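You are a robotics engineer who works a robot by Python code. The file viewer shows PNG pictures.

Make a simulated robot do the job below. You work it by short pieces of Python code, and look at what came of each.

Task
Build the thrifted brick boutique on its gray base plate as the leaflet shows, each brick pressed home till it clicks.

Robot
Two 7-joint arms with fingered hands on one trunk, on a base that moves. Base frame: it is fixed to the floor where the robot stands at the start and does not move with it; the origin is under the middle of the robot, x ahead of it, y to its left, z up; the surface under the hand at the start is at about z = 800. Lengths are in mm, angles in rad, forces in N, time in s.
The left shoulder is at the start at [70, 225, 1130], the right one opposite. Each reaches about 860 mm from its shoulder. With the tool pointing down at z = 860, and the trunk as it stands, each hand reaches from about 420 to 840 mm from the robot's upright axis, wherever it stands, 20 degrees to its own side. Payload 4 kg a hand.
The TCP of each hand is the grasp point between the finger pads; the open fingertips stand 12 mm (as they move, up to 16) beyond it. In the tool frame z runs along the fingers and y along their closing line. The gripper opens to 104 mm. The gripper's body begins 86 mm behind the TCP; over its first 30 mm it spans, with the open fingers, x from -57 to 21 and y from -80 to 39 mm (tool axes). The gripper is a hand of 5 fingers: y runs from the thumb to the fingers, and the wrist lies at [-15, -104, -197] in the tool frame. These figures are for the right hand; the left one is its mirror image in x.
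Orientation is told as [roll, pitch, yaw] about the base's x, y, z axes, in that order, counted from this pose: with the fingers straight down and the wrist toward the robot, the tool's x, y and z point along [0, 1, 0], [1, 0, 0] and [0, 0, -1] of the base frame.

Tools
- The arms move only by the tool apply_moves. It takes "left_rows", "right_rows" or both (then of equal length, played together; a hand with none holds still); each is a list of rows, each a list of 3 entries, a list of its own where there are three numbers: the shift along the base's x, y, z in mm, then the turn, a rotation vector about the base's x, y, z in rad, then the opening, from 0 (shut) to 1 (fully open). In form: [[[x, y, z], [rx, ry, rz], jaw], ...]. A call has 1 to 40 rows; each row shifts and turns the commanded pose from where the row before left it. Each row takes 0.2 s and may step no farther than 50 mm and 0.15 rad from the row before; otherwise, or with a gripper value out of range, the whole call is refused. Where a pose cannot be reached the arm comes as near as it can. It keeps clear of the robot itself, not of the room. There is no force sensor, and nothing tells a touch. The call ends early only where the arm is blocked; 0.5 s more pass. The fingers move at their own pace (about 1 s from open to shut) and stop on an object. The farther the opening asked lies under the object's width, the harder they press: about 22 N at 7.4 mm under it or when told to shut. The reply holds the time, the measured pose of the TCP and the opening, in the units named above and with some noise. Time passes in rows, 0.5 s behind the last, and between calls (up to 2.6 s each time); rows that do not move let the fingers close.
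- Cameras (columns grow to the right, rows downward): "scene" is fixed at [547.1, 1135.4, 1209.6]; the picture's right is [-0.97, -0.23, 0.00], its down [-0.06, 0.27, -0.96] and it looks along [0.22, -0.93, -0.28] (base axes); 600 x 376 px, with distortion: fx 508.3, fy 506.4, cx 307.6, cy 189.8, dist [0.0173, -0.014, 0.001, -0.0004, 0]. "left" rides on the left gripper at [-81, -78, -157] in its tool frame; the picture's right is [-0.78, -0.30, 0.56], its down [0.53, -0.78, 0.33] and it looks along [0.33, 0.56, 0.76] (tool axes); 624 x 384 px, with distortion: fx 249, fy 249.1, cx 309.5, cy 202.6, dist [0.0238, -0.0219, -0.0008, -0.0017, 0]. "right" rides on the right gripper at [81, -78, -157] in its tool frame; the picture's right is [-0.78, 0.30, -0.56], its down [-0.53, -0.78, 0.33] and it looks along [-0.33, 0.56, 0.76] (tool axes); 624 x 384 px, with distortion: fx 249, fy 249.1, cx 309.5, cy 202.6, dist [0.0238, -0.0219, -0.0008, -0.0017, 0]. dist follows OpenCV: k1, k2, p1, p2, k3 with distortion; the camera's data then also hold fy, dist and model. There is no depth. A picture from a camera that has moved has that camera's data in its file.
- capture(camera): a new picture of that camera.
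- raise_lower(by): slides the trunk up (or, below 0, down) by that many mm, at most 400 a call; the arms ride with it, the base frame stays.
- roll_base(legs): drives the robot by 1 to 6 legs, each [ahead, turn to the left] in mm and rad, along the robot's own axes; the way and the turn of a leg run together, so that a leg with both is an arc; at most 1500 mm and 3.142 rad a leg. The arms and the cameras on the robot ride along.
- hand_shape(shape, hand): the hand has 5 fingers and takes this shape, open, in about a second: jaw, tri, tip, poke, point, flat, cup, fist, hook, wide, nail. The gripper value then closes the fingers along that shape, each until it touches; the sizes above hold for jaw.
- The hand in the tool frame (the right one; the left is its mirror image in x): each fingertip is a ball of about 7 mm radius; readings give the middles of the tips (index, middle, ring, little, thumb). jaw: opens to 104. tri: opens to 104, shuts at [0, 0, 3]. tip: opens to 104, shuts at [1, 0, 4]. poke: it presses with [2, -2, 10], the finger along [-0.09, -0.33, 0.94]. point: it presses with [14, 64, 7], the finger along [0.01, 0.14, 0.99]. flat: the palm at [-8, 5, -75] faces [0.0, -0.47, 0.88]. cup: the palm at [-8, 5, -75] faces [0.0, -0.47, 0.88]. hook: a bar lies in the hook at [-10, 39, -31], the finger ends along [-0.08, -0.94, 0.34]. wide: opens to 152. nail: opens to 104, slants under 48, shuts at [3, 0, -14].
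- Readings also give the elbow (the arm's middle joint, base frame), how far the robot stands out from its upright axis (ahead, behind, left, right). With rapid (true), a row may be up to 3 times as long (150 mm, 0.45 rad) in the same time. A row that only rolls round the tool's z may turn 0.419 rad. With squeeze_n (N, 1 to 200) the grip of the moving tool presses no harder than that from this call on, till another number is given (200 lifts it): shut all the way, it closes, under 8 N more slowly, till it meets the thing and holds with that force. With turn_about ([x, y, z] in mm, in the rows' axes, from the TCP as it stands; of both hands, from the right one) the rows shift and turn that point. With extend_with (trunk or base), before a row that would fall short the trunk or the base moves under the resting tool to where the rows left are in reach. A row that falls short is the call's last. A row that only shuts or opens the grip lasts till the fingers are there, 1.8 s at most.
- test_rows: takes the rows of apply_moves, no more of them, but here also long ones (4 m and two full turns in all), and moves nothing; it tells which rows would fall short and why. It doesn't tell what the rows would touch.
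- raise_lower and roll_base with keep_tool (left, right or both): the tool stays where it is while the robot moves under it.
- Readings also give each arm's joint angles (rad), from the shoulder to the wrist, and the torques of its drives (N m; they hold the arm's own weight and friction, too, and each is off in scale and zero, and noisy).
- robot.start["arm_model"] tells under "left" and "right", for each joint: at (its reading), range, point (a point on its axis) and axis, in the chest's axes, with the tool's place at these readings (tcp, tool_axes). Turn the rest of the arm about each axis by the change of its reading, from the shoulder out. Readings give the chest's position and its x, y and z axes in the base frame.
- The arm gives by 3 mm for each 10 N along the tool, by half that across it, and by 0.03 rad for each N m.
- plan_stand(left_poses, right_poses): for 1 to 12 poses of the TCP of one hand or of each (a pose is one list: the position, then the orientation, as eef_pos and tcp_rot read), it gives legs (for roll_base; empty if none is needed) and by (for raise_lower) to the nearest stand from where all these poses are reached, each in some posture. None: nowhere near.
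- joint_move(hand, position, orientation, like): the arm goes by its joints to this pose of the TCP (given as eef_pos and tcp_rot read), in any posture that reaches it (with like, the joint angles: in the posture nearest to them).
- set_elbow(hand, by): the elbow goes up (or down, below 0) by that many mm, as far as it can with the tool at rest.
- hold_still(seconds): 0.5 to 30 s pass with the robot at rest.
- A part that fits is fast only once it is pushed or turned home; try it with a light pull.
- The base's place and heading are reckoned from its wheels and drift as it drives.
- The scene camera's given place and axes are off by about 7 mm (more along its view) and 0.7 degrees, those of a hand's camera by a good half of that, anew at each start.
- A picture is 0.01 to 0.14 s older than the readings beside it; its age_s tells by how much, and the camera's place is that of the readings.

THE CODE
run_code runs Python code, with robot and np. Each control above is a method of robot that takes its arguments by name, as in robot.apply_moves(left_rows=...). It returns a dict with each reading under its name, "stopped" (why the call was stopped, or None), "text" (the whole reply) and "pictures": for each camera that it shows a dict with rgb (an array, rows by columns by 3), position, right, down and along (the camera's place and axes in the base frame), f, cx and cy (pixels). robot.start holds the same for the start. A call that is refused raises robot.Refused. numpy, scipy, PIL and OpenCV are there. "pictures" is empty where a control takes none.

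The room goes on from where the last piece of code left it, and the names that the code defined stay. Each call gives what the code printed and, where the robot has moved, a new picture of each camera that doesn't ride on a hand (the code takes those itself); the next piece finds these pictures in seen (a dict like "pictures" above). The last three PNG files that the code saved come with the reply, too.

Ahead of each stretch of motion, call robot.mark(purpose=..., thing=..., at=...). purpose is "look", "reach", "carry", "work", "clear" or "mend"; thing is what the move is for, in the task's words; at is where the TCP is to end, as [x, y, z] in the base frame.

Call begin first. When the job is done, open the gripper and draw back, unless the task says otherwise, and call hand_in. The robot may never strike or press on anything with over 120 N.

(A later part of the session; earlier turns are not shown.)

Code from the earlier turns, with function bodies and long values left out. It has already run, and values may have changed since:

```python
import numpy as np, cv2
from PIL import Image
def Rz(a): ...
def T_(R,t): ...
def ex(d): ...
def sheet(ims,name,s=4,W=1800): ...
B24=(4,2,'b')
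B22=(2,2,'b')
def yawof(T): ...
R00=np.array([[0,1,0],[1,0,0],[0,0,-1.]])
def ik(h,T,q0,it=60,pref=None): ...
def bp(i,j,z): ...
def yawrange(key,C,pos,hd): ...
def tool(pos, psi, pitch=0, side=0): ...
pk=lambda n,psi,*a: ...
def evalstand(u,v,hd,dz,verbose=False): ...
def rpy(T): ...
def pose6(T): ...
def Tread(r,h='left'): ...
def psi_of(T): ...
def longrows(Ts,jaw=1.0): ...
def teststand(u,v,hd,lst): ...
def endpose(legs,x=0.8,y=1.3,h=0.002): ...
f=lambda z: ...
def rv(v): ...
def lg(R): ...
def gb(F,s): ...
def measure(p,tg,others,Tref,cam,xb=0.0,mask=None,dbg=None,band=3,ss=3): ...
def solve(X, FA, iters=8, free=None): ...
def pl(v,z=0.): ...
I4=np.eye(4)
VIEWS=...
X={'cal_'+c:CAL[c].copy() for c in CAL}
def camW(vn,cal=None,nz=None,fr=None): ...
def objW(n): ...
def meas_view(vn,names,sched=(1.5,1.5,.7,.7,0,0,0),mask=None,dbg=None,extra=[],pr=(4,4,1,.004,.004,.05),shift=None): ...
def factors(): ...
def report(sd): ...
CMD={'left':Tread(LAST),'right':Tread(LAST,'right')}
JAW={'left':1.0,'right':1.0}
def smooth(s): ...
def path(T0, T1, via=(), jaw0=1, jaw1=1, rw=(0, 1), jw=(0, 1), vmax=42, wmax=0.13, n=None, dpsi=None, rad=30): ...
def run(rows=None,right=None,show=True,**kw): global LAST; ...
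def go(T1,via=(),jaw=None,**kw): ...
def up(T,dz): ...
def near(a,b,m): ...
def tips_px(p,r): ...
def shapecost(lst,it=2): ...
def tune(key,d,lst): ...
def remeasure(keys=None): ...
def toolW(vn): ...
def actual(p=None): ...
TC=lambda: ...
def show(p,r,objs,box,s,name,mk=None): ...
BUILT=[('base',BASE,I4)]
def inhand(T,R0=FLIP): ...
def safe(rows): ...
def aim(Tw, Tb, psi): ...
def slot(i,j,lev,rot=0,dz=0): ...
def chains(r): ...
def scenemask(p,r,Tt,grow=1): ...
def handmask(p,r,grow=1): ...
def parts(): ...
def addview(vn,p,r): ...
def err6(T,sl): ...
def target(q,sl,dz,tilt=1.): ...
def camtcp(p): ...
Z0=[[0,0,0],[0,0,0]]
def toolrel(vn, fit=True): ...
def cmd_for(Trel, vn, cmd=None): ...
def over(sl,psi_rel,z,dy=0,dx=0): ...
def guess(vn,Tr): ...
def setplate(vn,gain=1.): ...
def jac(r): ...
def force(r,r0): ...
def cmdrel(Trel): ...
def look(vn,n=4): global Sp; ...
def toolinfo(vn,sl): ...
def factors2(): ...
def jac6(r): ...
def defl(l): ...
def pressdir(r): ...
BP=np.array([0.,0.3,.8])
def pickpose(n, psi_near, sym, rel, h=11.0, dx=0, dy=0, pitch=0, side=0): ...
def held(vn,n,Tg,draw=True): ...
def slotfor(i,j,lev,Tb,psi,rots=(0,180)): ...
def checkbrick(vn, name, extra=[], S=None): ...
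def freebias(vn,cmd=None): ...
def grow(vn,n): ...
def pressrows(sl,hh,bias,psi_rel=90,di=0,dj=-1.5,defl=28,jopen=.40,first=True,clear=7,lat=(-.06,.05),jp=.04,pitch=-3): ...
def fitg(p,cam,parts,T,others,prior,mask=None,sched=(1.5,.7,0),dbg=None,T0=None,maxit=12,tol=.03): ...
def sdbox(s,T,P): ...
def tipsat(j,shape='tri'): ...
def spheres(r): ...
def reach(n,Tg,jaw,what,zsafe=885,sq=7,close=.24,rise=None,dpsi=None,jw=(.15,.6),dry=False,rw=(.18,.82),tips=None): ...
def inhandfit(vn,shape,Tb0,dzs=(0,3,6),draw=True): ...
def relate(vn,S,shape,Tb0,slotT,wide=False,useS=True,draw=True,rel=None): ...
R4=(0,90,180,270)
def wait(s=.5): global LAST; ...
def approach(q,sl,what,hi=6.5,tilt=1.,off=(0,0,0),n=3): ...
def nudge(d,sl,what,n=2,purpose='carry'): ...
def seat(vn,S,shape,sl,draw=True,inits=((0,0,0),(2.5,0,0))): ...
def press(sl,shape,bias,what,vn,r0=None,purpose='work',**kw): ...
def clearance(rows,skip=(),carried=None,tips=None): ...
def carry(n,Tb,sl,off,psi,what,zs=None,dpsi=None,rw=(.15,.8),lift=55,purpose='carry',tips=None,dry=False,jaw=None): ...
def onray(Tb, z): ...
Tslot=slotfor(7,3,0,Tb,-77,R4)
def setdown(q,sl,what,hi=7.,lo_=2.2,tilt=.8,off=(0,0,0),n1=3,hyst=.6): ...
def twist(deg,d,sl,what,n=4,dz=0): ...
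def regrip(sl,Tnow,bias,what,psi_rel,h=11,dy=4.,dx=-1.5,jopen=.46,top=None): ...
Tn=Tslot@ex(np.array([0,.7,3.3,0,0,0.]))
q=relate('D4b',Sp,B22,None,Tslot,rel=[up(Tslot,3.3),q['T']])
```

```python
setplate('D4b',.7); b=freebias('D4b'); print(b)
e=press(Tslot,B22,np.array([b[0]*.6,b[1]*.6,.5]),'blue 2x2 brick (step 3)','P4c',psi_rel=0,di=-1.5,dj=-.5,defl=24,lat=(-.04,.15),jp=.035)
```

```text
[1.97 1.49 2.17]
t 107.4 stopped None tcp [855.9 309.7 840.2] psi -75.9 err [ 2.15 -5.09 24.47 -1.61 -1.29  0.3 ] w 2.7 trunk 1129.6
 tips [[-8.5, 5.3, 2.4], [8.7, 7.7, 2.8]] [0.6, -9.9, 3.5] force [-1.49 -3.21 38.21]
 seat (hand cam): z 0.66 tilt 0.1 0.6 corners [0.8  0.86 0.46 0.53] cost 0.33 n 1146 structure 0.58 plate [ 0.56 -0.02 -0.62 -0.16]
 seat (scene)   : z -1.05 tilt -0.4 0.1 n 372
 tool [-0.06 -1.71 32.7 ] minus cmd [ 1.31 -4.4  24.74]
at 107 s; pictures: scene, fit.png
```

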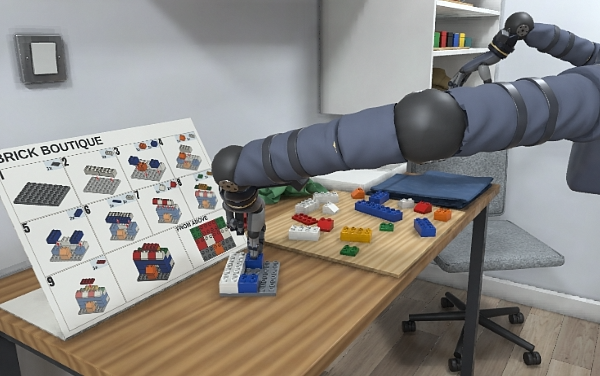

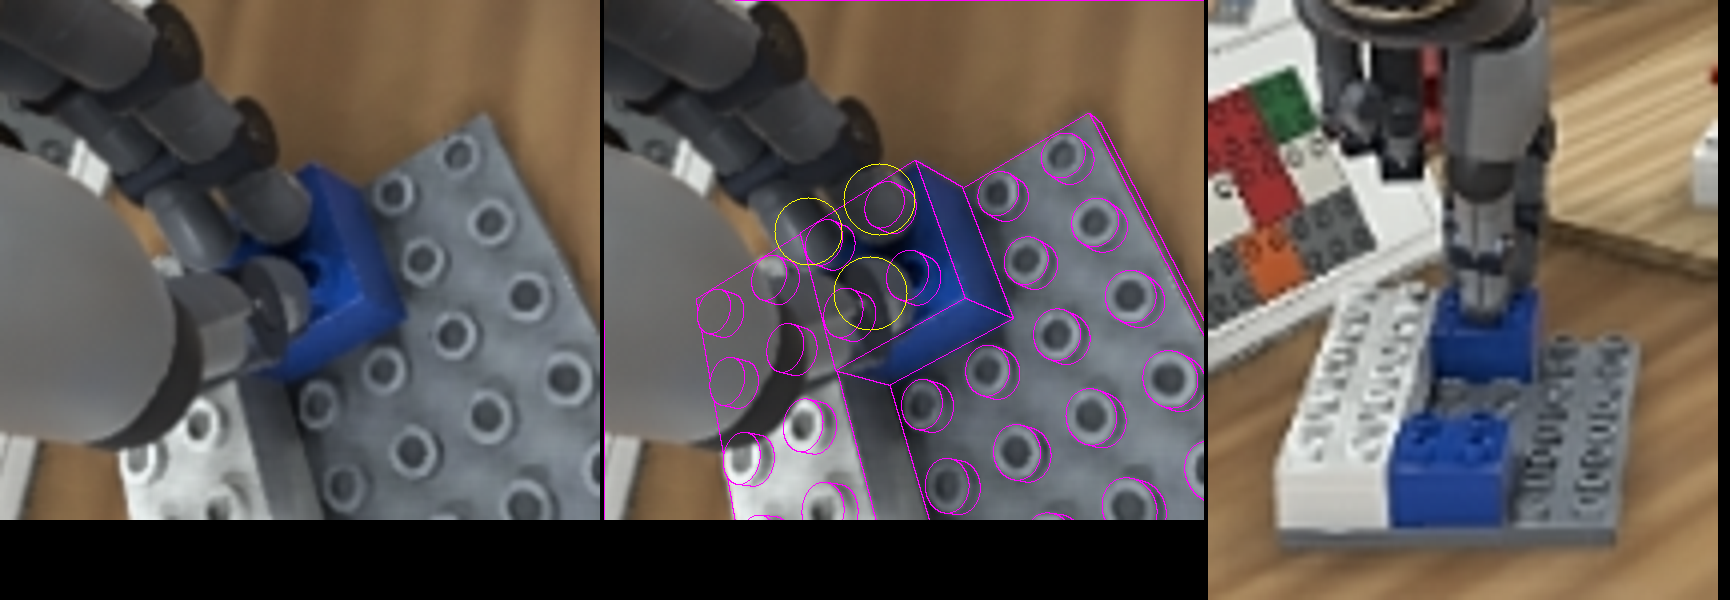

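```python
BUILT.append(('b22b',B22,Tslot)); setplate('P4c',.3)
def reach(n,Tg,jaw,what,zsafe=885,sq=6,close=0.,rise=None,dpsi=None,jw=(.15,.6),dry=False,rw=(.12,.85),tips=None):
    Tc=Tg.copy(); Tc[:3,3]-=BP; p0=CMD['left'][:3,3]; zs=max(zsafe,p0[2]+(rise or 0)); Tm=up(Tc,9)
    if dpsi is None: dpsi=psi_of(Tc)-psi_of(CMD['left'])
    rows=path(CMD['left'],Tm,[np.r_[p0[:2],zs],np.r_[Tc[:2,3],max(Tc[2,3]+60,880)]],JAW['left'],jaw,rw=rw,jw=jw,dpsi=dpsi,rad=32,wmax=.145,vmax=40)+[[[0,0,-6.],[0,0,0],jaw],[[0,0,-3.],[0,0,0],jaw]]
    c=clearance(rows,skip=(n,BUILT[-1][0]),tips=tips); assert min(c.values())>1.5 or dry
    if close is not None: rows+=[Z0+[close]]
    safe(rows)
    if dry: print(len(rows)); return
    robot.mark(purpose='reach',thing=what,at=Tg[:3,3].tolist())
    r=run(rows,squeeze_n=sq); print(len(rows),'rows; tips',r['left_fingertips']); return r
Tg=pickpose('o22',-22,90,0,dy=2); print(Tg[:3,3],psi_of(Tg))
r=reach('o22',Tg,.48,'orange 2x2 brick (step 3)',zsafe=890)
Tb=held('G5','o22',Tg)
```

```text
[511.91 -39.2  824.06] -21.843179739926534
 clearance {'leaflet': 71.2, 'rs2': -3.0}
Traceback (most recent call last):
  File "code68", line 14, in <module>
    r=reach('o22',Tg,.48,'orange 2x2 brick (step 3)',zsafe=890)
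  File "code68", line 7, in reach
    c=clearance(rows,skip=(n,BUILT[-1][0]),tips=tips); assert min(c.values())>1.5 or dry
                                                              ^^^^^^^^^^^^^^^^^^^^^^^^^^
AssertionError
at 107 s; pictures: none, as the robot has not moved
```

```python
Tg=pickpose('o22',-112,90,0,dy=2); print(Tg[:3,3],psi_of(Tg))
r=reach('o22',Tg,.48,'orange 2x2 brick (step 3)',zsafe=890)
Tb=held('G5','o22',Tg)
```

```text
[509.31 -40.31 824.06] -111.84317973992654
 clearance {'leaflet': 70.0, 'built w3': 12.9}
t 113.6 stopped None tcp [509.7 -40.8 826.1] psi -111.8 err [ 0.39 -0.19  2.84 -0.29 -0.26  0.06] w 15.7 trunk 1128.7
23 rows; tips [[-9.0, 15.8, 5.4], [7.8, 16.0, 4.8], [24.0, -7.5, -55.1], [36.3, -7.5, -61.5], [-0.2, -22.0, 4.2]]
 in hand [-3.22 -3.06 17.59] turn [0.34 0.25 0.99] planned [ 0.  -2.  14.3] cost 0.48
at 114 s; pictures: scene, fit.png
```

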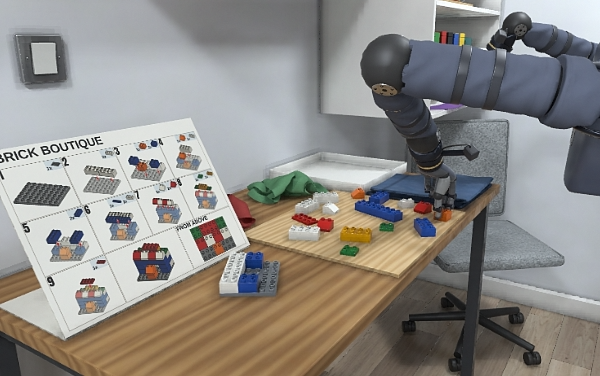

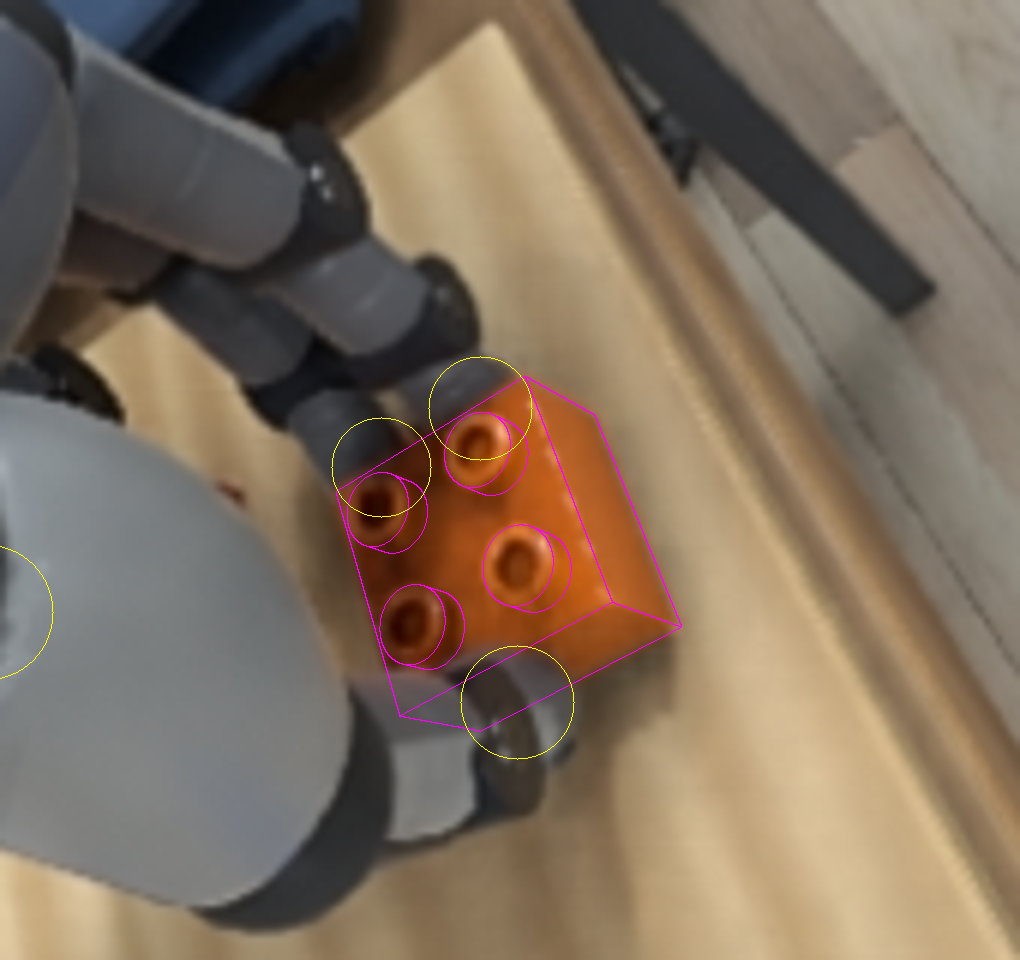

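```python
import inspect
Tb=onray(Tb,16.3); print(Tb[:3,3])
Tslot=slotfor(4,1,0,Tb,-77,R4)
r=carry('o22',Tb,Tslot,[0,-4,14],-77,'orange 2x2 brick (step 3)')
look('o1'); q=relate('o1',Sp,B22,Tb,Tslot,wide=True); toolinfo('o1',Tslot)
```

```text
[-3.79 -3.6  16.3 ]
 hover psi -75.2
 clearance {'leaflet': 100.9, 'built b22a': 13.1, 'built b22b': 3.7}
t 118.5 stopped None tcp [818.3 343.7 835.9] psi -75.0 err [ 3.15 -0.74 -1.37  0.02 -0.32  0.16] w 17.1 trunk 1131.5
22 rows; tips [[-9.0, 14.4, 3.4], [9.1, 14.9, 3.9], [23.9, -5.3, -64.7], [37.2, -6.0, -69.9], [-0.1, -21.3, 2.6]]
 hand cam: [-1.12 -0.4  13.51  0.48  0.06 -1.  ] cost 0.56 structure cost 0.54 it 1
 scene   : [-1.4  -0.42 13.81  0.19  0.97 -0.92] cost 0.55 n 245
 fused   : [-1.27 -0.28 13.79  0.47  0.22 -0.99] sd [0.25 0.27 0.49] | in hand [-3.06 -4.12 15.14] | plate [ 0.65 -0.09 -0.57 -0.1 ]
 tool [ 4.25  1.87 28.96] minus cmd [ 2.09  1.18 -0.55]
at 118 s; pictures: scene, fit.png
```

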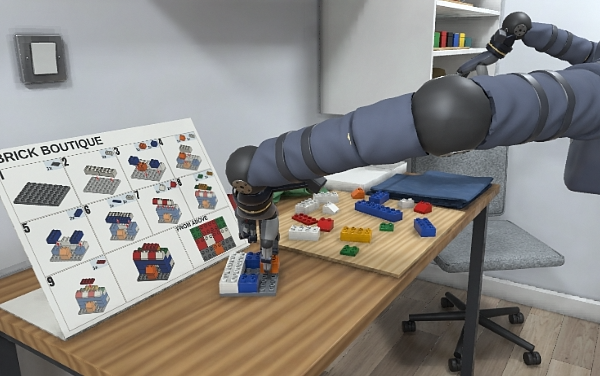

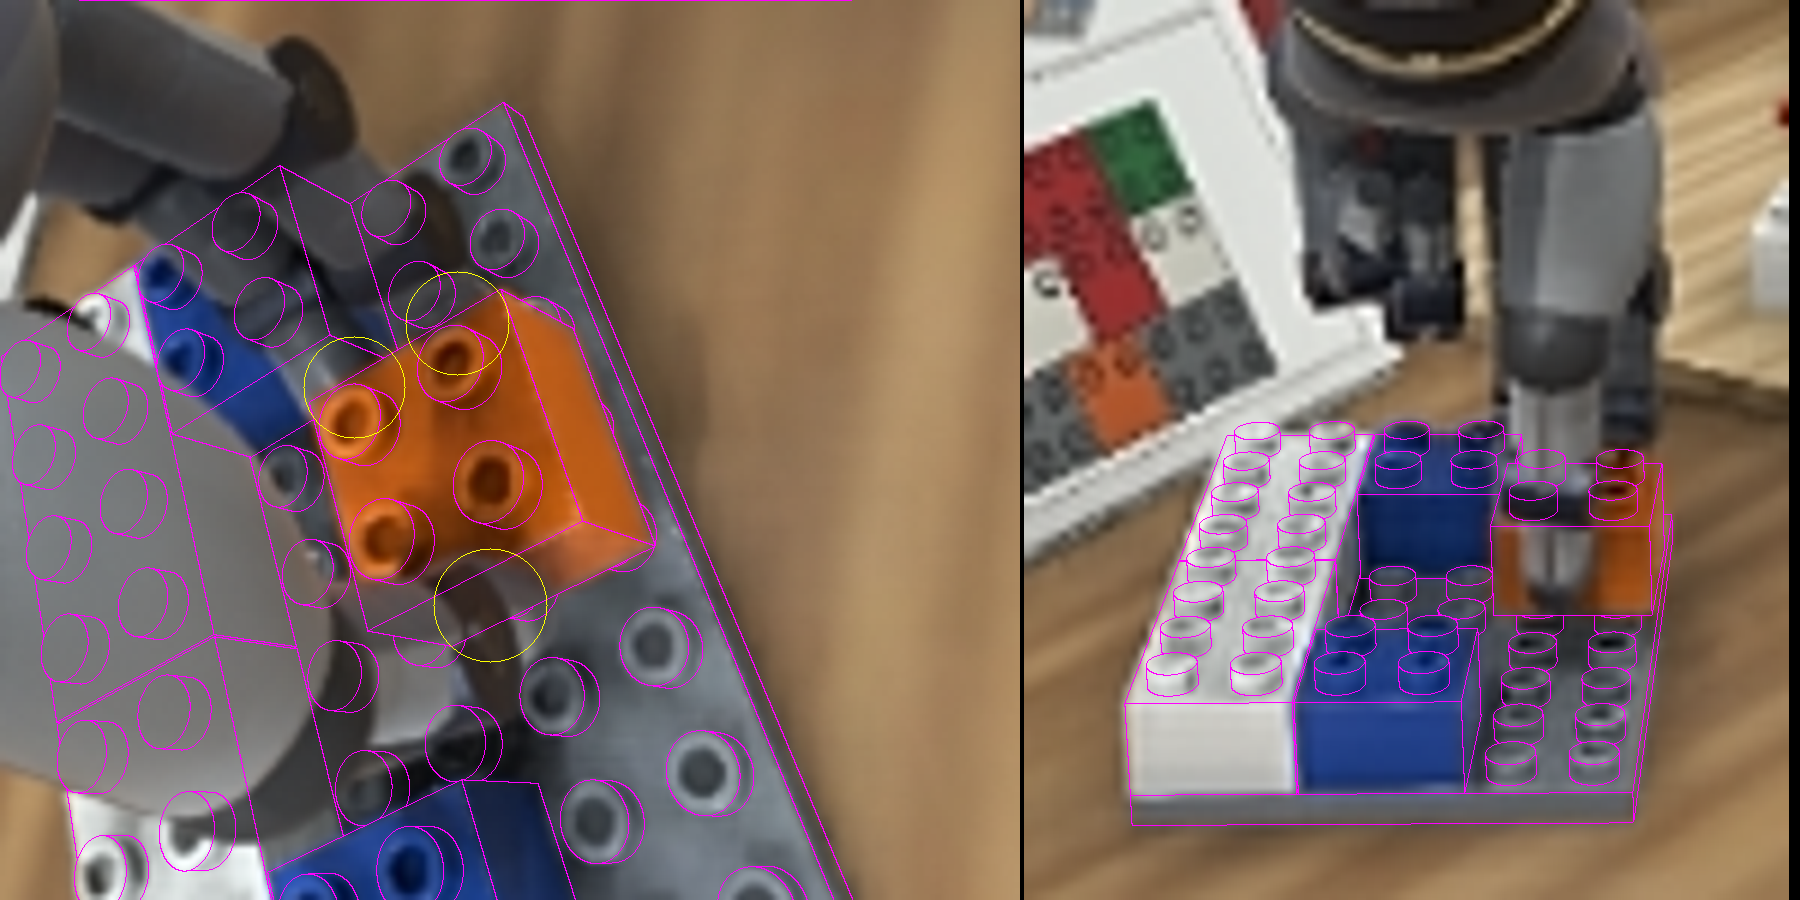

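```python
r=setdown(q,Tslot,'orange 2x2 brick (step 3)')
look('o2'); q=relate('o2',Sp,B22,q['Tb'],Tslot,wide=True); toolinfo('o2',Tslot); print(np.degrees(yawof(Tslot)))
```

```text
t 119.8 stopped None tcp [817.1 345.7 825.6] psi -74.1 err [ 0.3   0.16 -0.11 -0.18 -0.08  0.03] w 17.1 trunk 1131.5
 hand cam: [-0.4   1.91  3.75  2.54  2.2   0.33] cost 0.56 structure cost 0.51 it 1
 scene   : [-0.66  2.54  2.36  2.21  1.53  0.23] cost 0.55 n 259
 fused   : [-0.18  1.69  3.16  2.49  2.17  0.35] sd [0.35 0.36 0.61] | in hand [-2.83 -4.22 16.19] | plate [-0.24 -1.74 -1.2  -0.17]
 tool [ 2.16  2.79 19.42] minus cmd [0.84 2.33 1.48]
90.0
at 120 s; pictures: scene, fit.png
```

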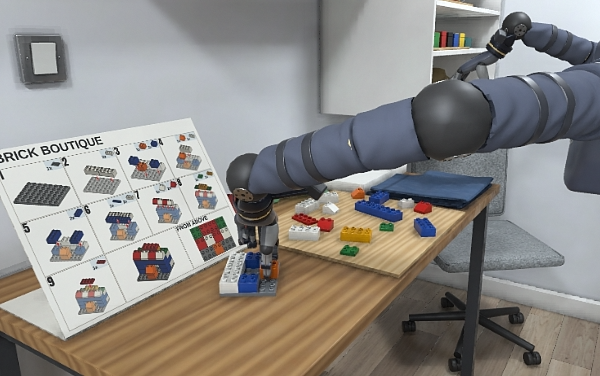

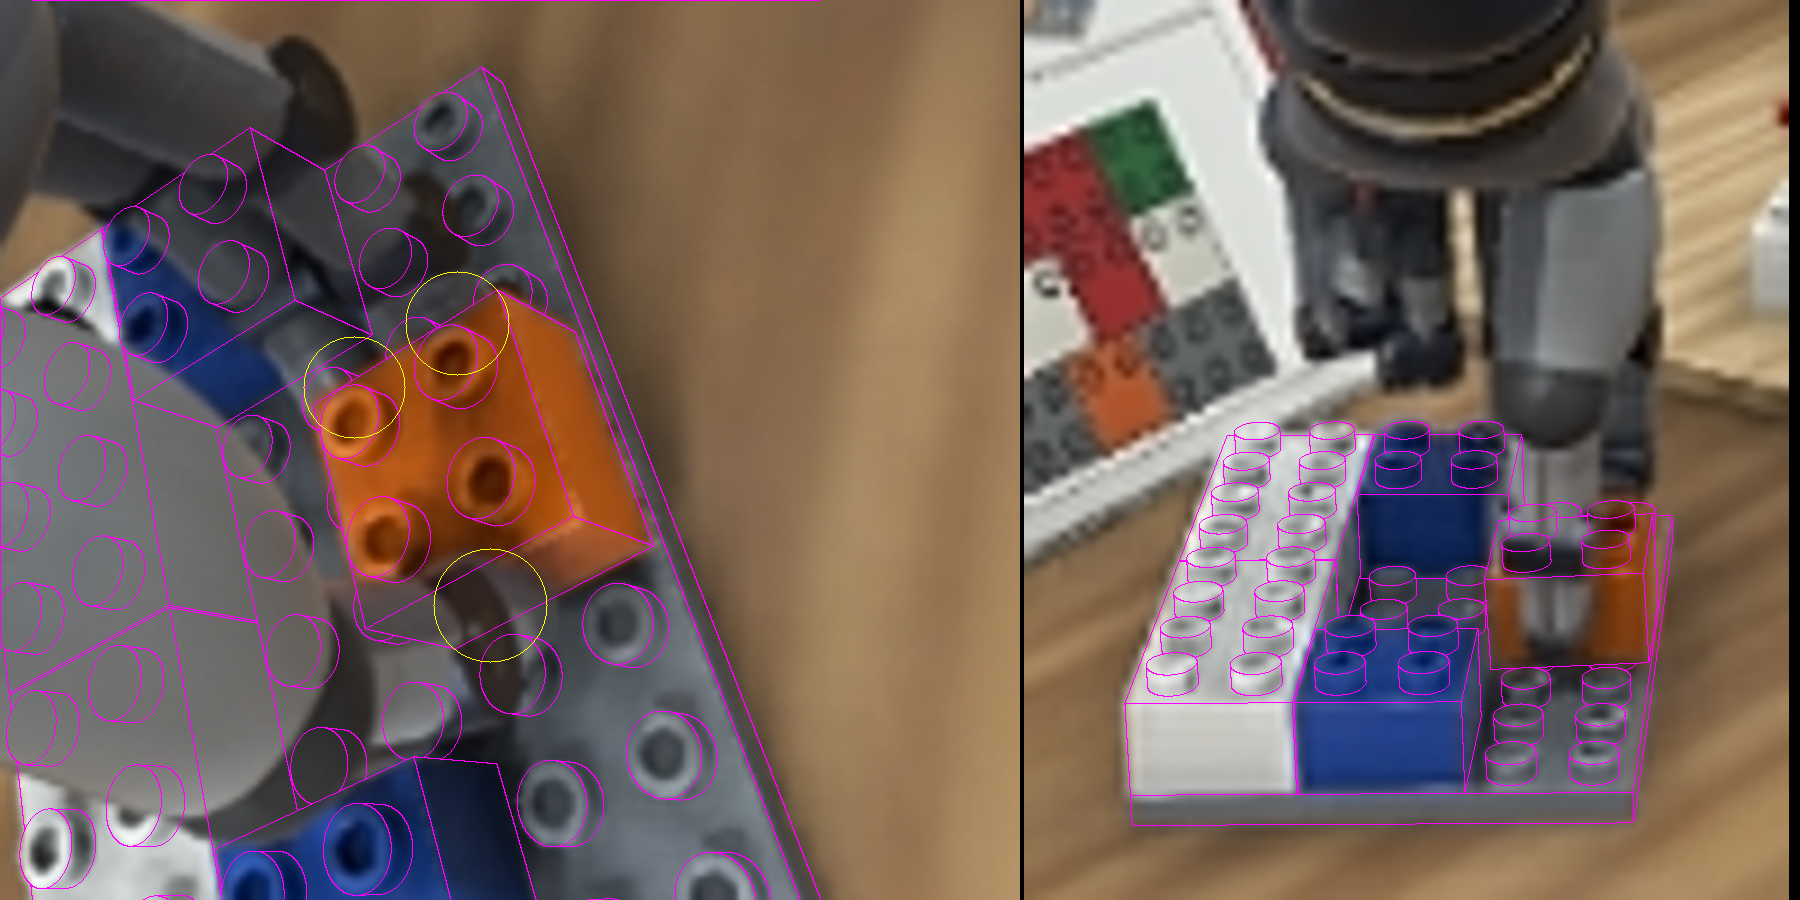

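```python
raw=lambda p,b,s:np.array(Image.fromarray(p['rgb'][b[1]:b[3],b[0]:b[2]]).resize(((b[2]-b[0])*s,(b[3]-b[1])*s),Image.BICUBIC))
bx=(280,200,370,300)
sheet([raw(VIEWS['o1']['p'],bx,6),raw(VIEWS['o2']['p'],bx,6),raw(Sp,(245,245,293,305),10)],'fit.png',1,W=1730)
q2=relate('o2',Sp,B22,None,Tslot,rel=[up(Tslot,3.3)],draw=False)
```

```text
hand cam: [-0.01  1.44  3.66  0.05 -0.28 -0.19] cost 0.52 structure cost 0.51 it 1
 scene   : [-0.21  2.03  2.46 -0.02 -0.61 -0.26] cost 0.55 n 262
 fused   : [ 0.2   1.23  3.13  0.01 -0.3  -0.19] sd [0.33 0.33 0.65] | in hand [-2.46 -3.75 16.23] | plate [-0.23 -1.73 -1.2  -0.17]
at 120 s; pictures: fit.png
```

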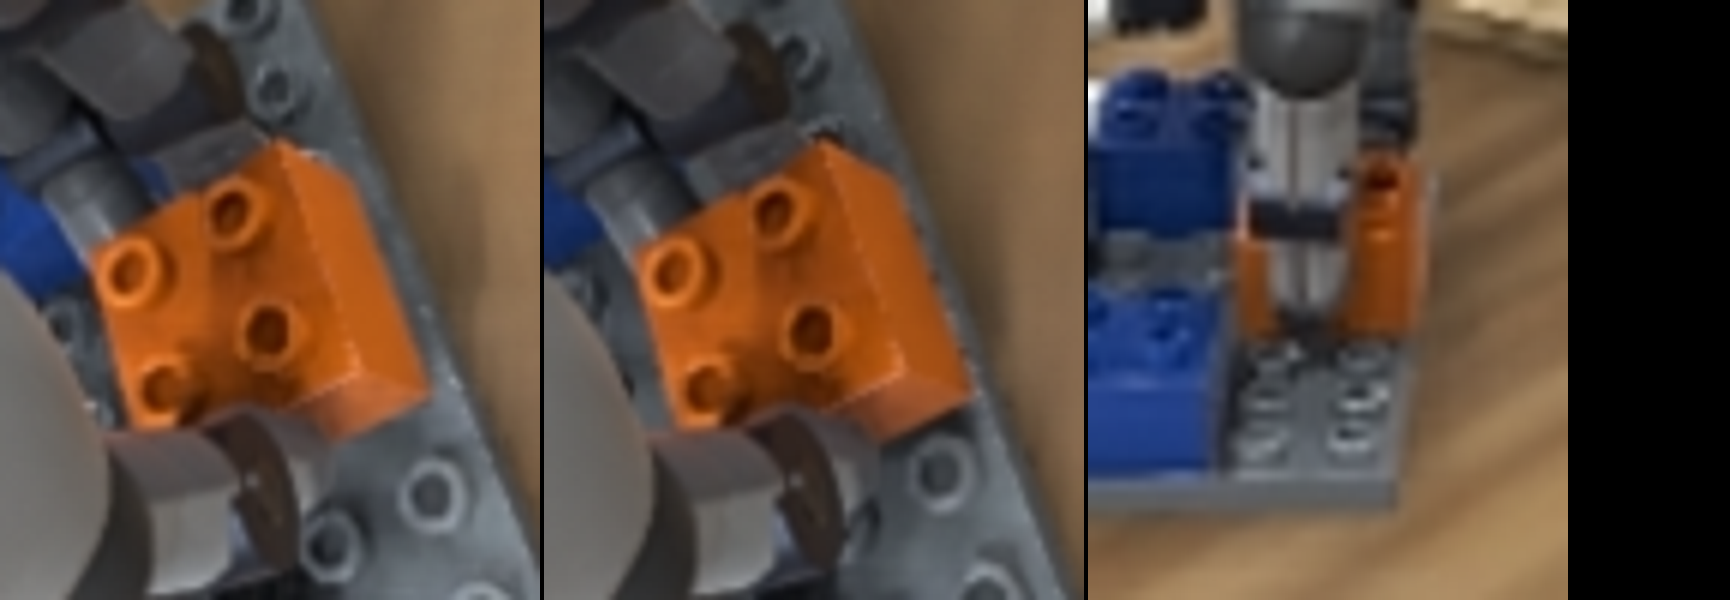

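```python
r=nudge([0,-1.8,-.5],Tslot,'orange 2x2 brick (step 3)')
look('o3'); q=relate('o3',Sp,B22,None,Tslot,rel=[up(Tslot,3.3)]); toolinfo('o3',Tslot)
```

```text
t 120.3 stopped None tcp [818.6 345.3 826. ] psi -74.1 err [ 1.37  1.51  0.79 -0.18 -0.08  0.03] w 17.1 trunk 1131.5
 hand cam: [-0.33  0.84  3.56  0.2  -0.18 -0.18] cost 0.50 structure cost 0.51 it 1
 scene   : [-0.42  1.44  2.43 -0.26  0.24 -0.04] cost 0.58 n 261
 fused   : [-0.    0.52  2.78  0.11 -0.1  -0.17] sd [0.33 0.33 0.64] | in hand [-2.35 -3.68 16.5 ] | plate [ 1.9  -0.62  1.17 -0.09]
 tool [ 2.8   2.47 19.34] minus cmd [0.25 3.38 1.89]
at 120 s; pictures: scene, fit.png
```

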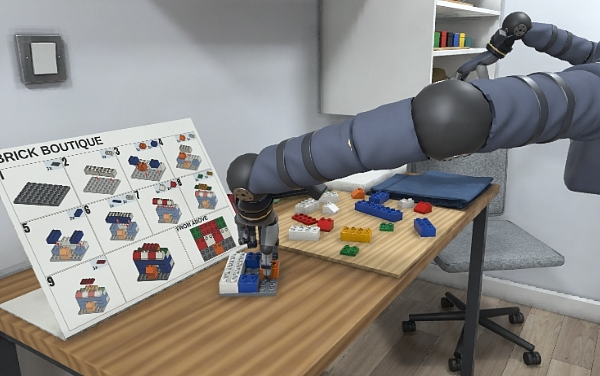

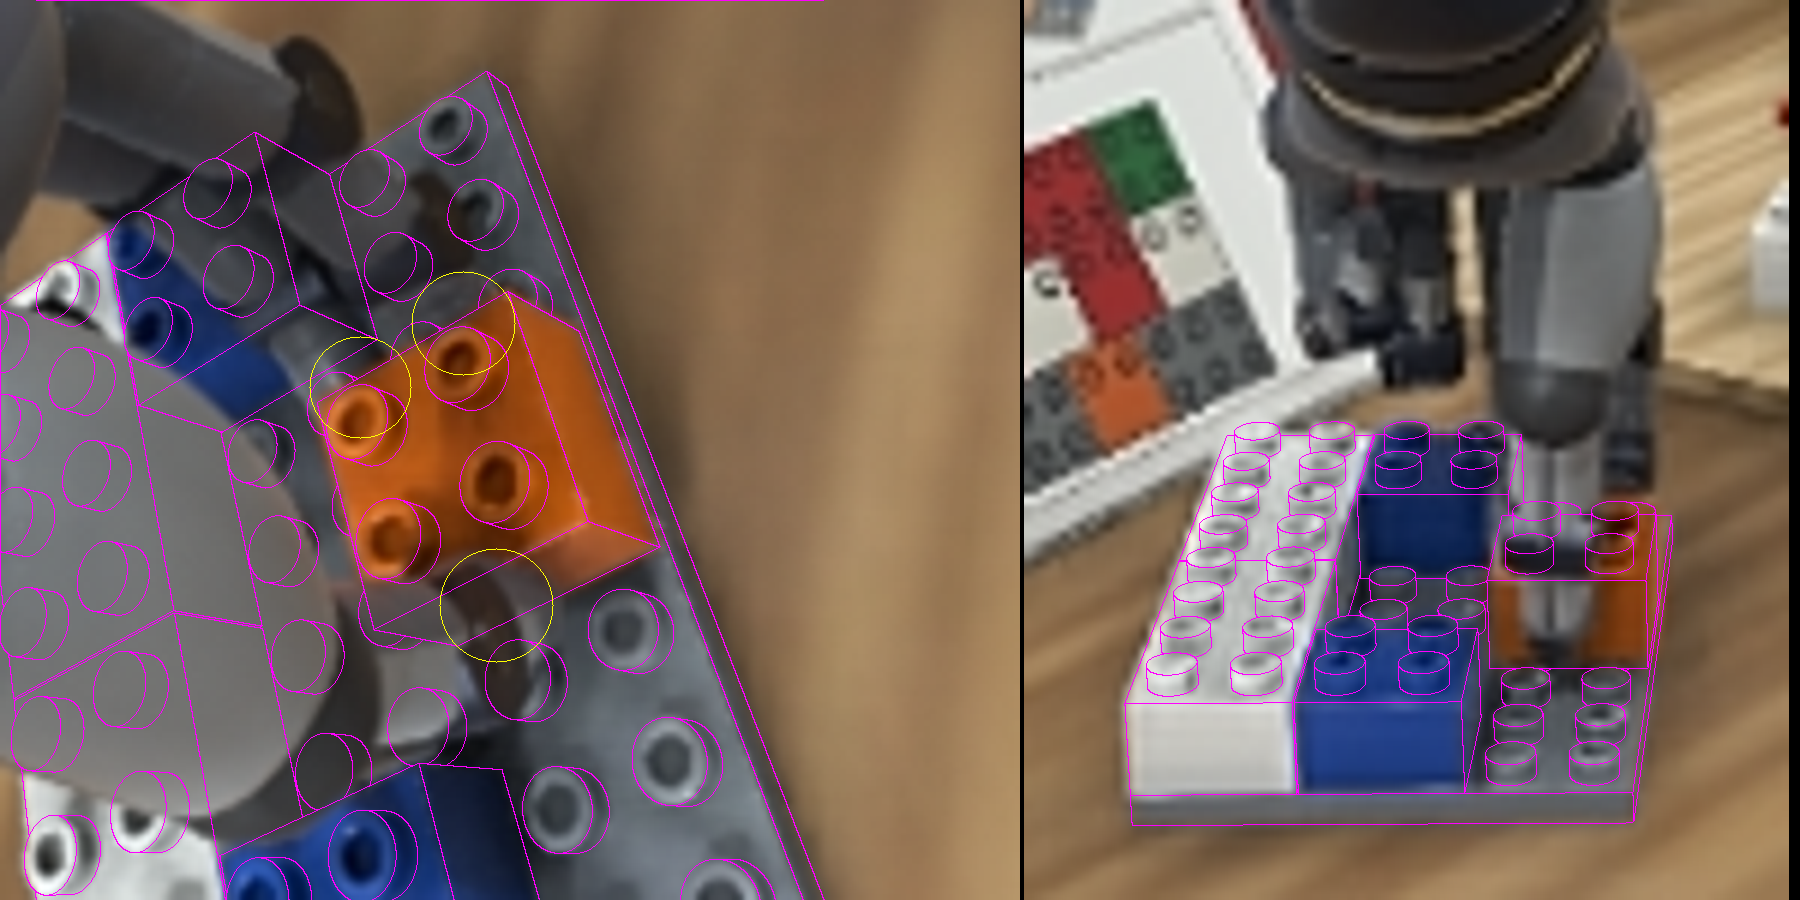

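```python
r=nudge([0.1,-.7,-.2],Tslot,'orange 2x2 brick (step 3)',n=1)
look('o4'); q=relate('o4',Sp,B22,None,Tslot,rel=[up(Tslot,3.3)]); toolinfo('o4',Tslot)
```

```text
t 120.7 stopped None tcp [818.4 343.9 826.6] psi -74.1 err [ 0.9   0.77  1.59 -0.18 -0.08  0.03] w 17.1 trunk 1131.5
 hand cam: [-0.24 -0.33  3.48  0.16 -0.36 -0.25] cost 0.49 structure cost 0.50 it 1
 scene   : [-0.32  0.27  2.29 -0.41  0.24 -0.01] cost 0.58 n 262
 fused   : [ 0.11 -0.68  2.64  0.05 -0.26 -0.23] sd [0.33 0.33 0.64] | in hand [-2.29 -3.62 16.53] | plate [ 1.71 -0.12 -1.38 -0.09]
 tool [ 3.95  2.52 19.23] minus cmd [0.31 2.93 1.99]
at 121 s; pictures: scene, fit.png
```

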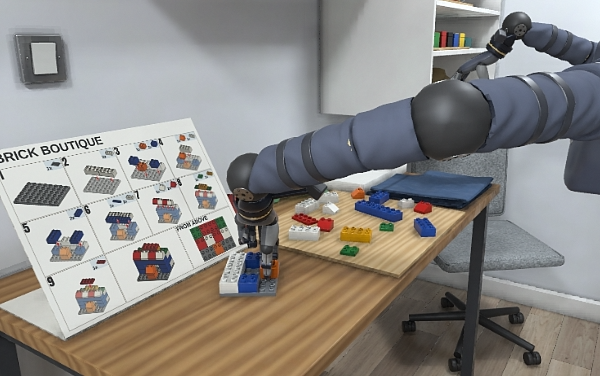

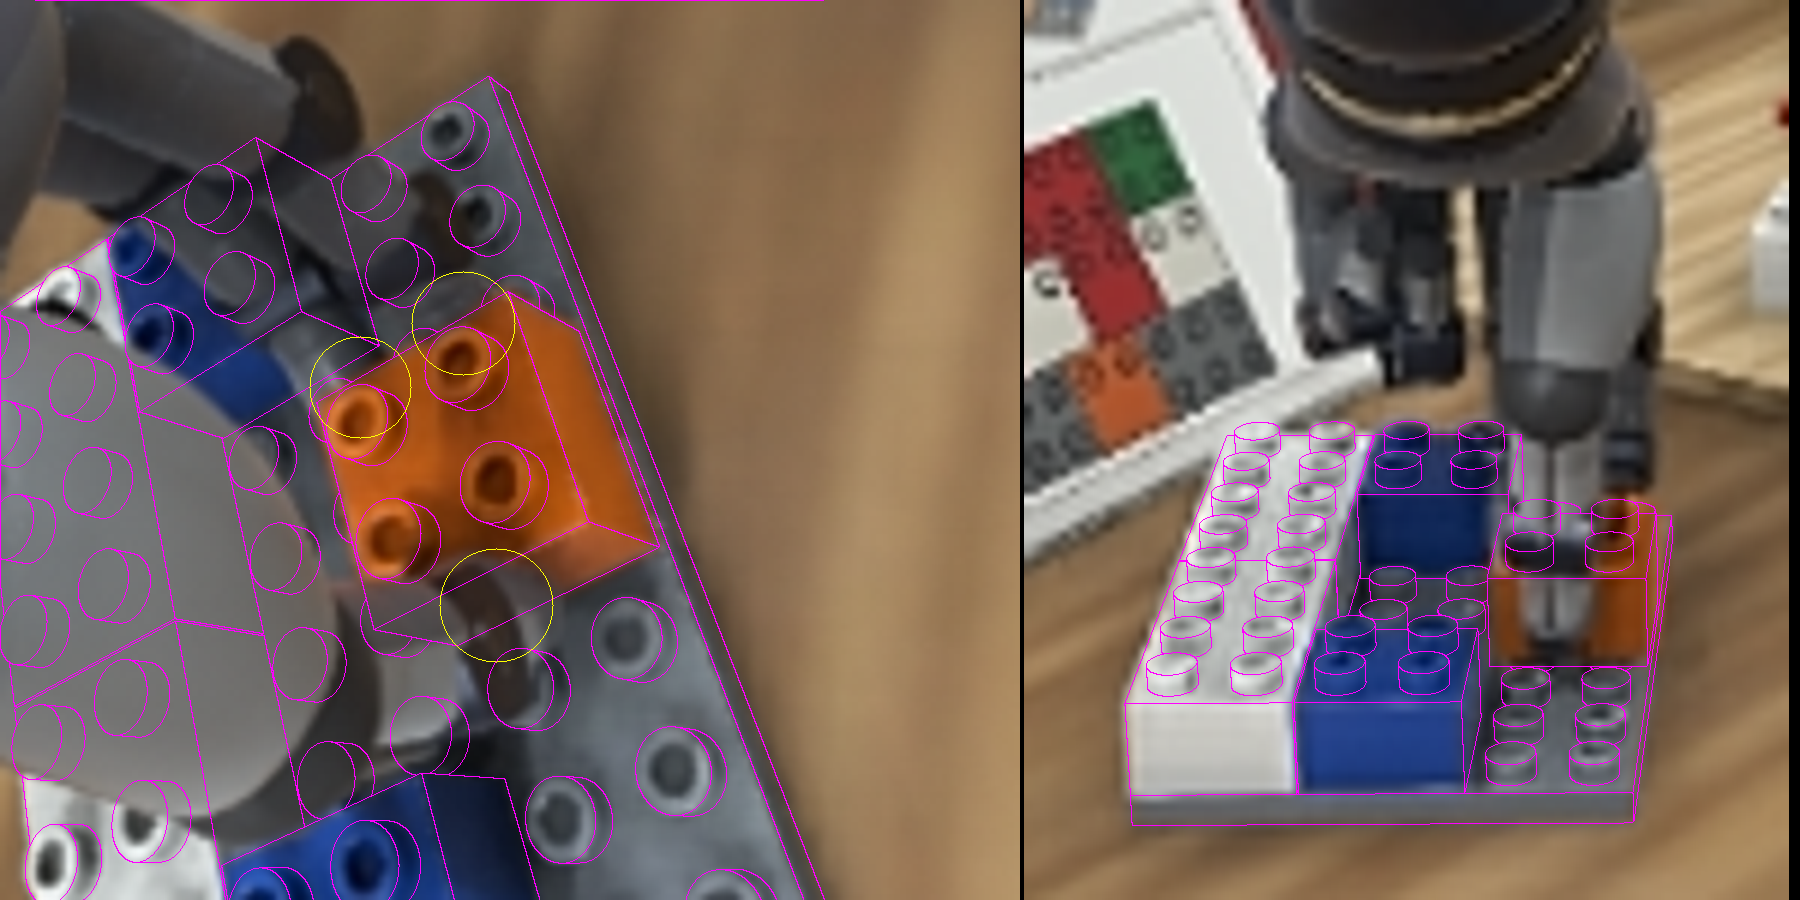

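```python
bias=np.array([.5,2.2,1.3])
e=press(Tslot,B22,bias,'orange 2x2 brick (step 3)','o5',psi_rel=0,di=-1.5,dj=-.5,defl=24,lat=(-.04,.15),jp=.035)
```

```text
t 125.6 stopped None tcp [814.8 345.6 839.4] psi -75.7 err [ 2.69 -6.43 24.47 -1.29 -0.91  0.44] w 4.7 trunk 1131.9
 tips [[-7.9, 4.8, 1.7], [9.3, 4.9, 2.2]] [0.0, -8.7, 2.4] force [-2.28 -2.99 38.51]
 seat (hand cam): z 0.45 tilt 0.5 1.1 corners [ 0.6  0.9 -0.   0.3] cost 0.29 n 1084 structure 0.58 plate [ 2.17  1.88 -0.88  1.3 ]
 seat (scene)   : z 0.42 tilt 0.4 0.0 n 382
 tool [-0.05 -2.53 31.66] minus cmd [-0.16 -3.29 24.5 ]
at 126 s; pictures: scene, fit.png
```

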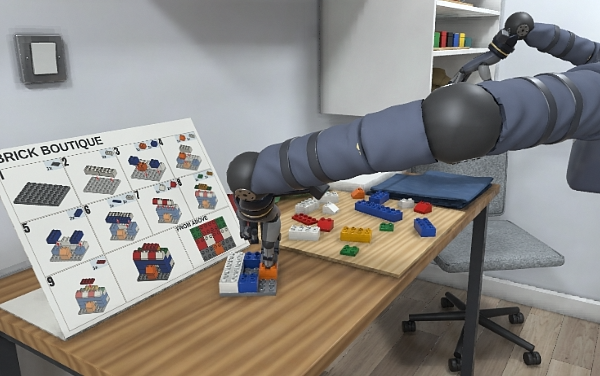

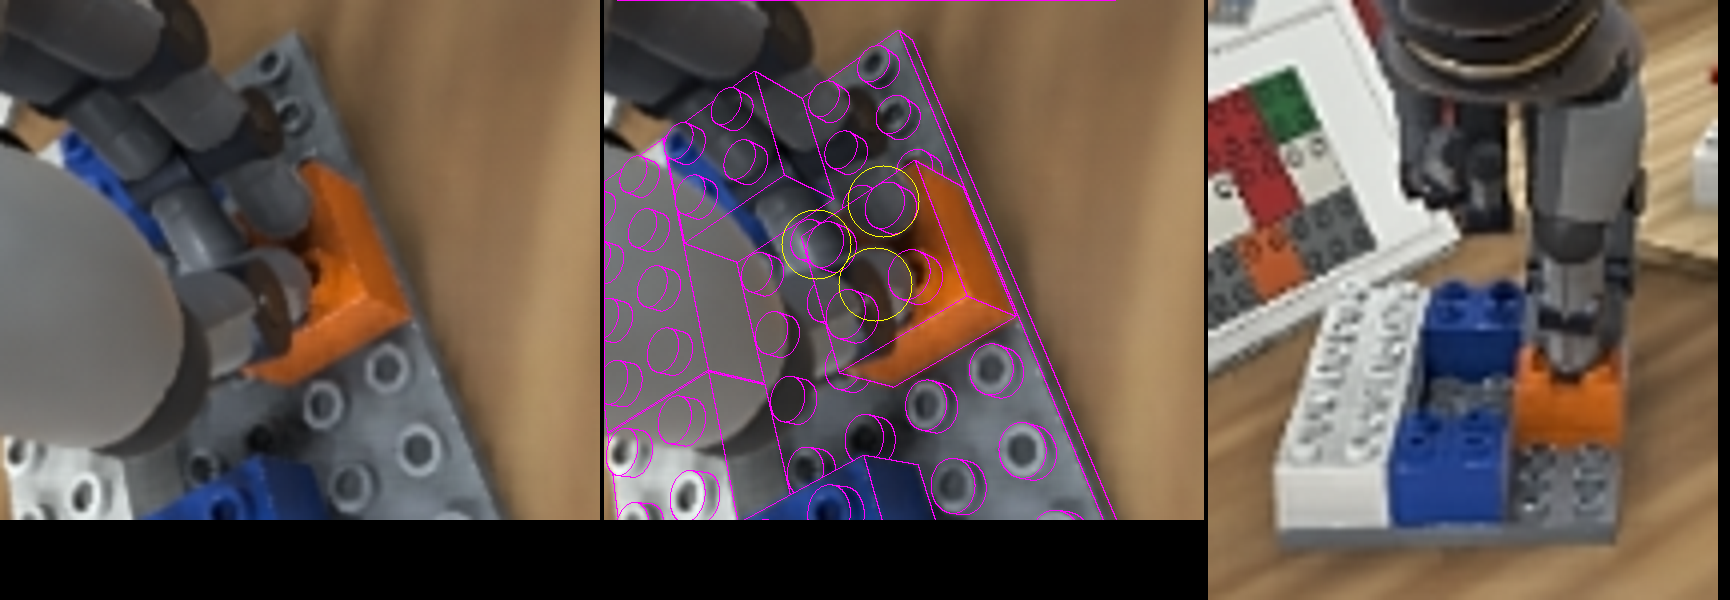

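```python
BUILT.append(('o22',B22,Tslot)); setplate('o5',.3); print(X['o_base'])
Tg=pickpose('w2',-87,180,90,dy=2)
r=reach('w2',Tg,.48,'white 2x4 brick (step 4)',zsafe=888)
Tb=held('w2a','w2',Tg)
```

```text
[846.01 356.41  -1.32]
 clearance {'leaflet': 89.2, 'rs1': 0.4}
Traceback (most recent call last):
  File "code79", line 3, in <module>
    r=reach('w2',Tg,.48,'white 2x4 brick (step 4)',zsafe=888)
  File "code68", line 7, in reach
    c=clearance(rows,skip=(n,BUILT[-1][0]),tips=tips); assert min(c.values())>1.5 or dry
                                                              ^^^^^^^^^^^^^^^^^^^^^^^^^^
AssertionError
at 126 s; pictures: none, as the robot has not moved
```

```python
for dx,dy,j in [(0,0,.46),(2,0,.45),(3,1,.45),(3,0,.44)]:
    print(dx,dy,j); Tg=pickpose('w2',-87,180,90,dx=dx,dy=dy); reach('w2',Tg,j,'',zsafe=888,dry=True)
```

```text
0 0 0.46
 clearance {'leaflet': 88.4, 'rs1': 1.3}
13
2 0 0.45
 clearance {'leaflet': 86.7, 'rs1': 3.3}
13
3 1 0.45
 clearance {'leaflet': 86.3, 'rs1': 3.9}
13
3 0 0.44
 clearance {'leaflet': 85.9, 'rs1': 4.4}
13
at 126 s; pictures: scene
```

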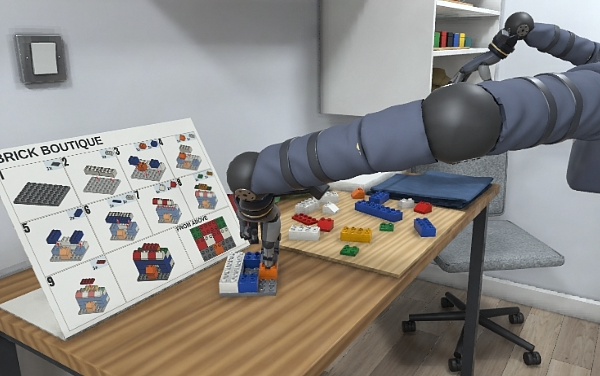

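```python
Tg=pickpose('w2',-87,180,90,dx=2.5,dy=1)
r=reach('w2',Tg,.45,'white 2x4 brick (step 4)',zsafe=888)
Tb=held('w2a','w2',Tg)
```

```text
clearance {'leaflet': 86.7, 'rs1': 3.4}
t 129.8 stopped None tcp [803.2 150.7 824.8] psi -85.8 err [ 0.45 -1.27  1.54 -0.04 -0.29  0.2 ] w 27.5 trunk 1128.9
13 rows; tips [[-9.3, 21.3, 4.0], [9.0, 22.1, 4.2], [25.3, -6.7, -59.3], [36.0, -8.2, -67.0], [-0.1, -21.2, 3.4]]
 in hand [-4.92  0.21 14.76] turn [-0.23 -0.32  0.97] planned [-2.5 -1.  14.3] cost 0.78
at 130 s; pictures: scene, fit.png
```

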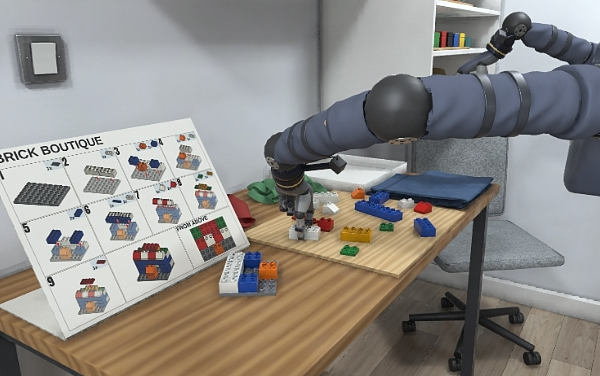

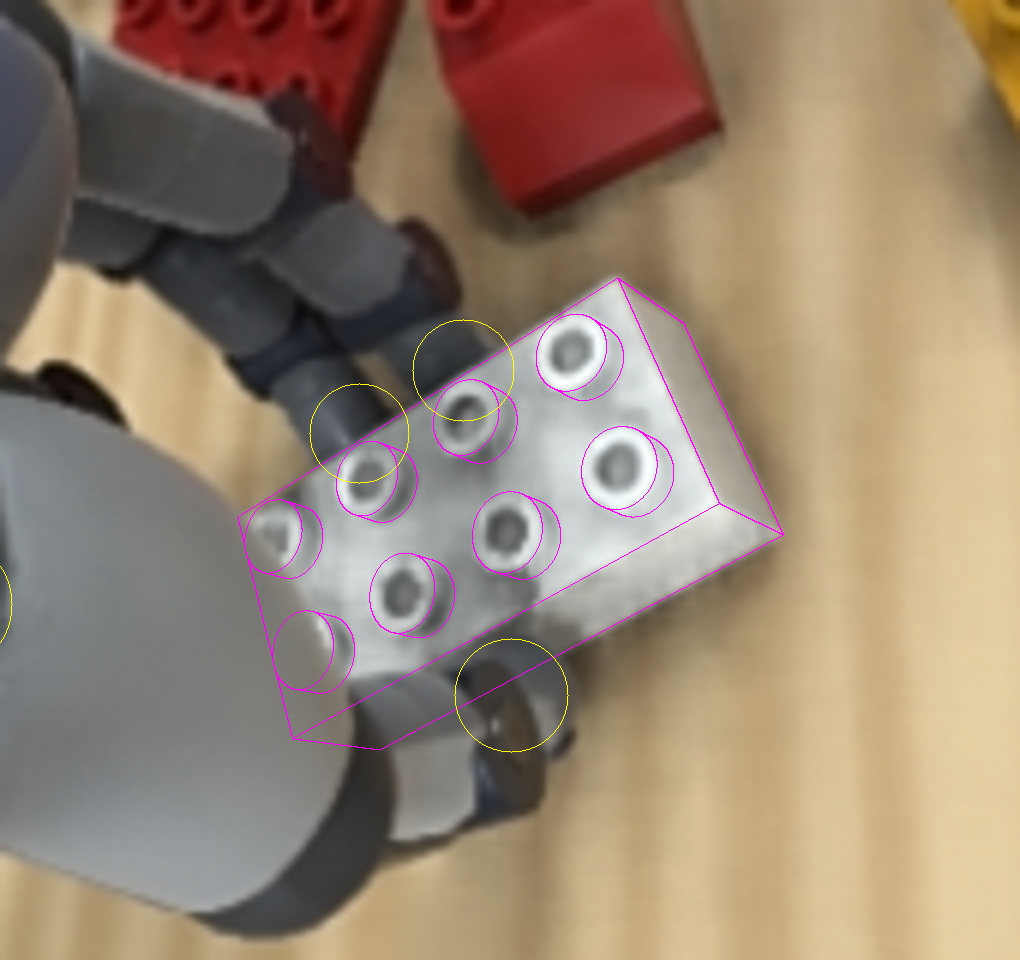

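```python
Tslot=slotfor(4,5,1,Tb,13)
r=carry('w2',Tb,Tslot,[0,-1,15],13,'white 2x4 brick (step 4)')
look('w2b'); q=relate('w2b',Sp,B24,Tb,Tslot,wide=True); toolinfo('w2b',Tslot); print(np.degrees(yawof(Tslot)))
```

```text
hover psi 15.2
 clearance {'leaflet': 60.1, 'rs1': 7.5, 'built w1': 9.8, 'built w3': 9.8, 'built b22a': 10.0, 'built b22b': 9.8}
t 136.3 stopped None tcp [875.9 366.1 856.2] psi 15.5 err [ 1.44 -1.03  0.36  0.18 -0.13  0.25] w 27.6 trunk 1133.1
31 rows; tips [[-9.3, 21.3, 4.0], [9.0, 21.6, 2.8], [24.9, -3.0, -66.1], [36.1, -5.7, -70.5], [0.1, -21.8, 3.6]]
 hand cam: [ 2.29  2.28 10.26  0.34 -8.54 -0.45] cost 0.66 structure cost 0.59 it 2
 scene   : [ 2.11  2.59 11.16  0.82 -9.22 -0.01] cost 1.18 n 502
 fused   : [ 1.98  2.64 11.06  0.47 -8.75 -0.38] sd [0.18 0.2  0.36] | in hand [-3.61 -1.34 19.14] | plate [ 2.14  0.01 -0.55  0.9 ]
 tool [-5.4  -1.32 30.24] minus cmd [-0.23  2.02  1.25]
180.0
at 136 s; pictures: scene, fit.png
```

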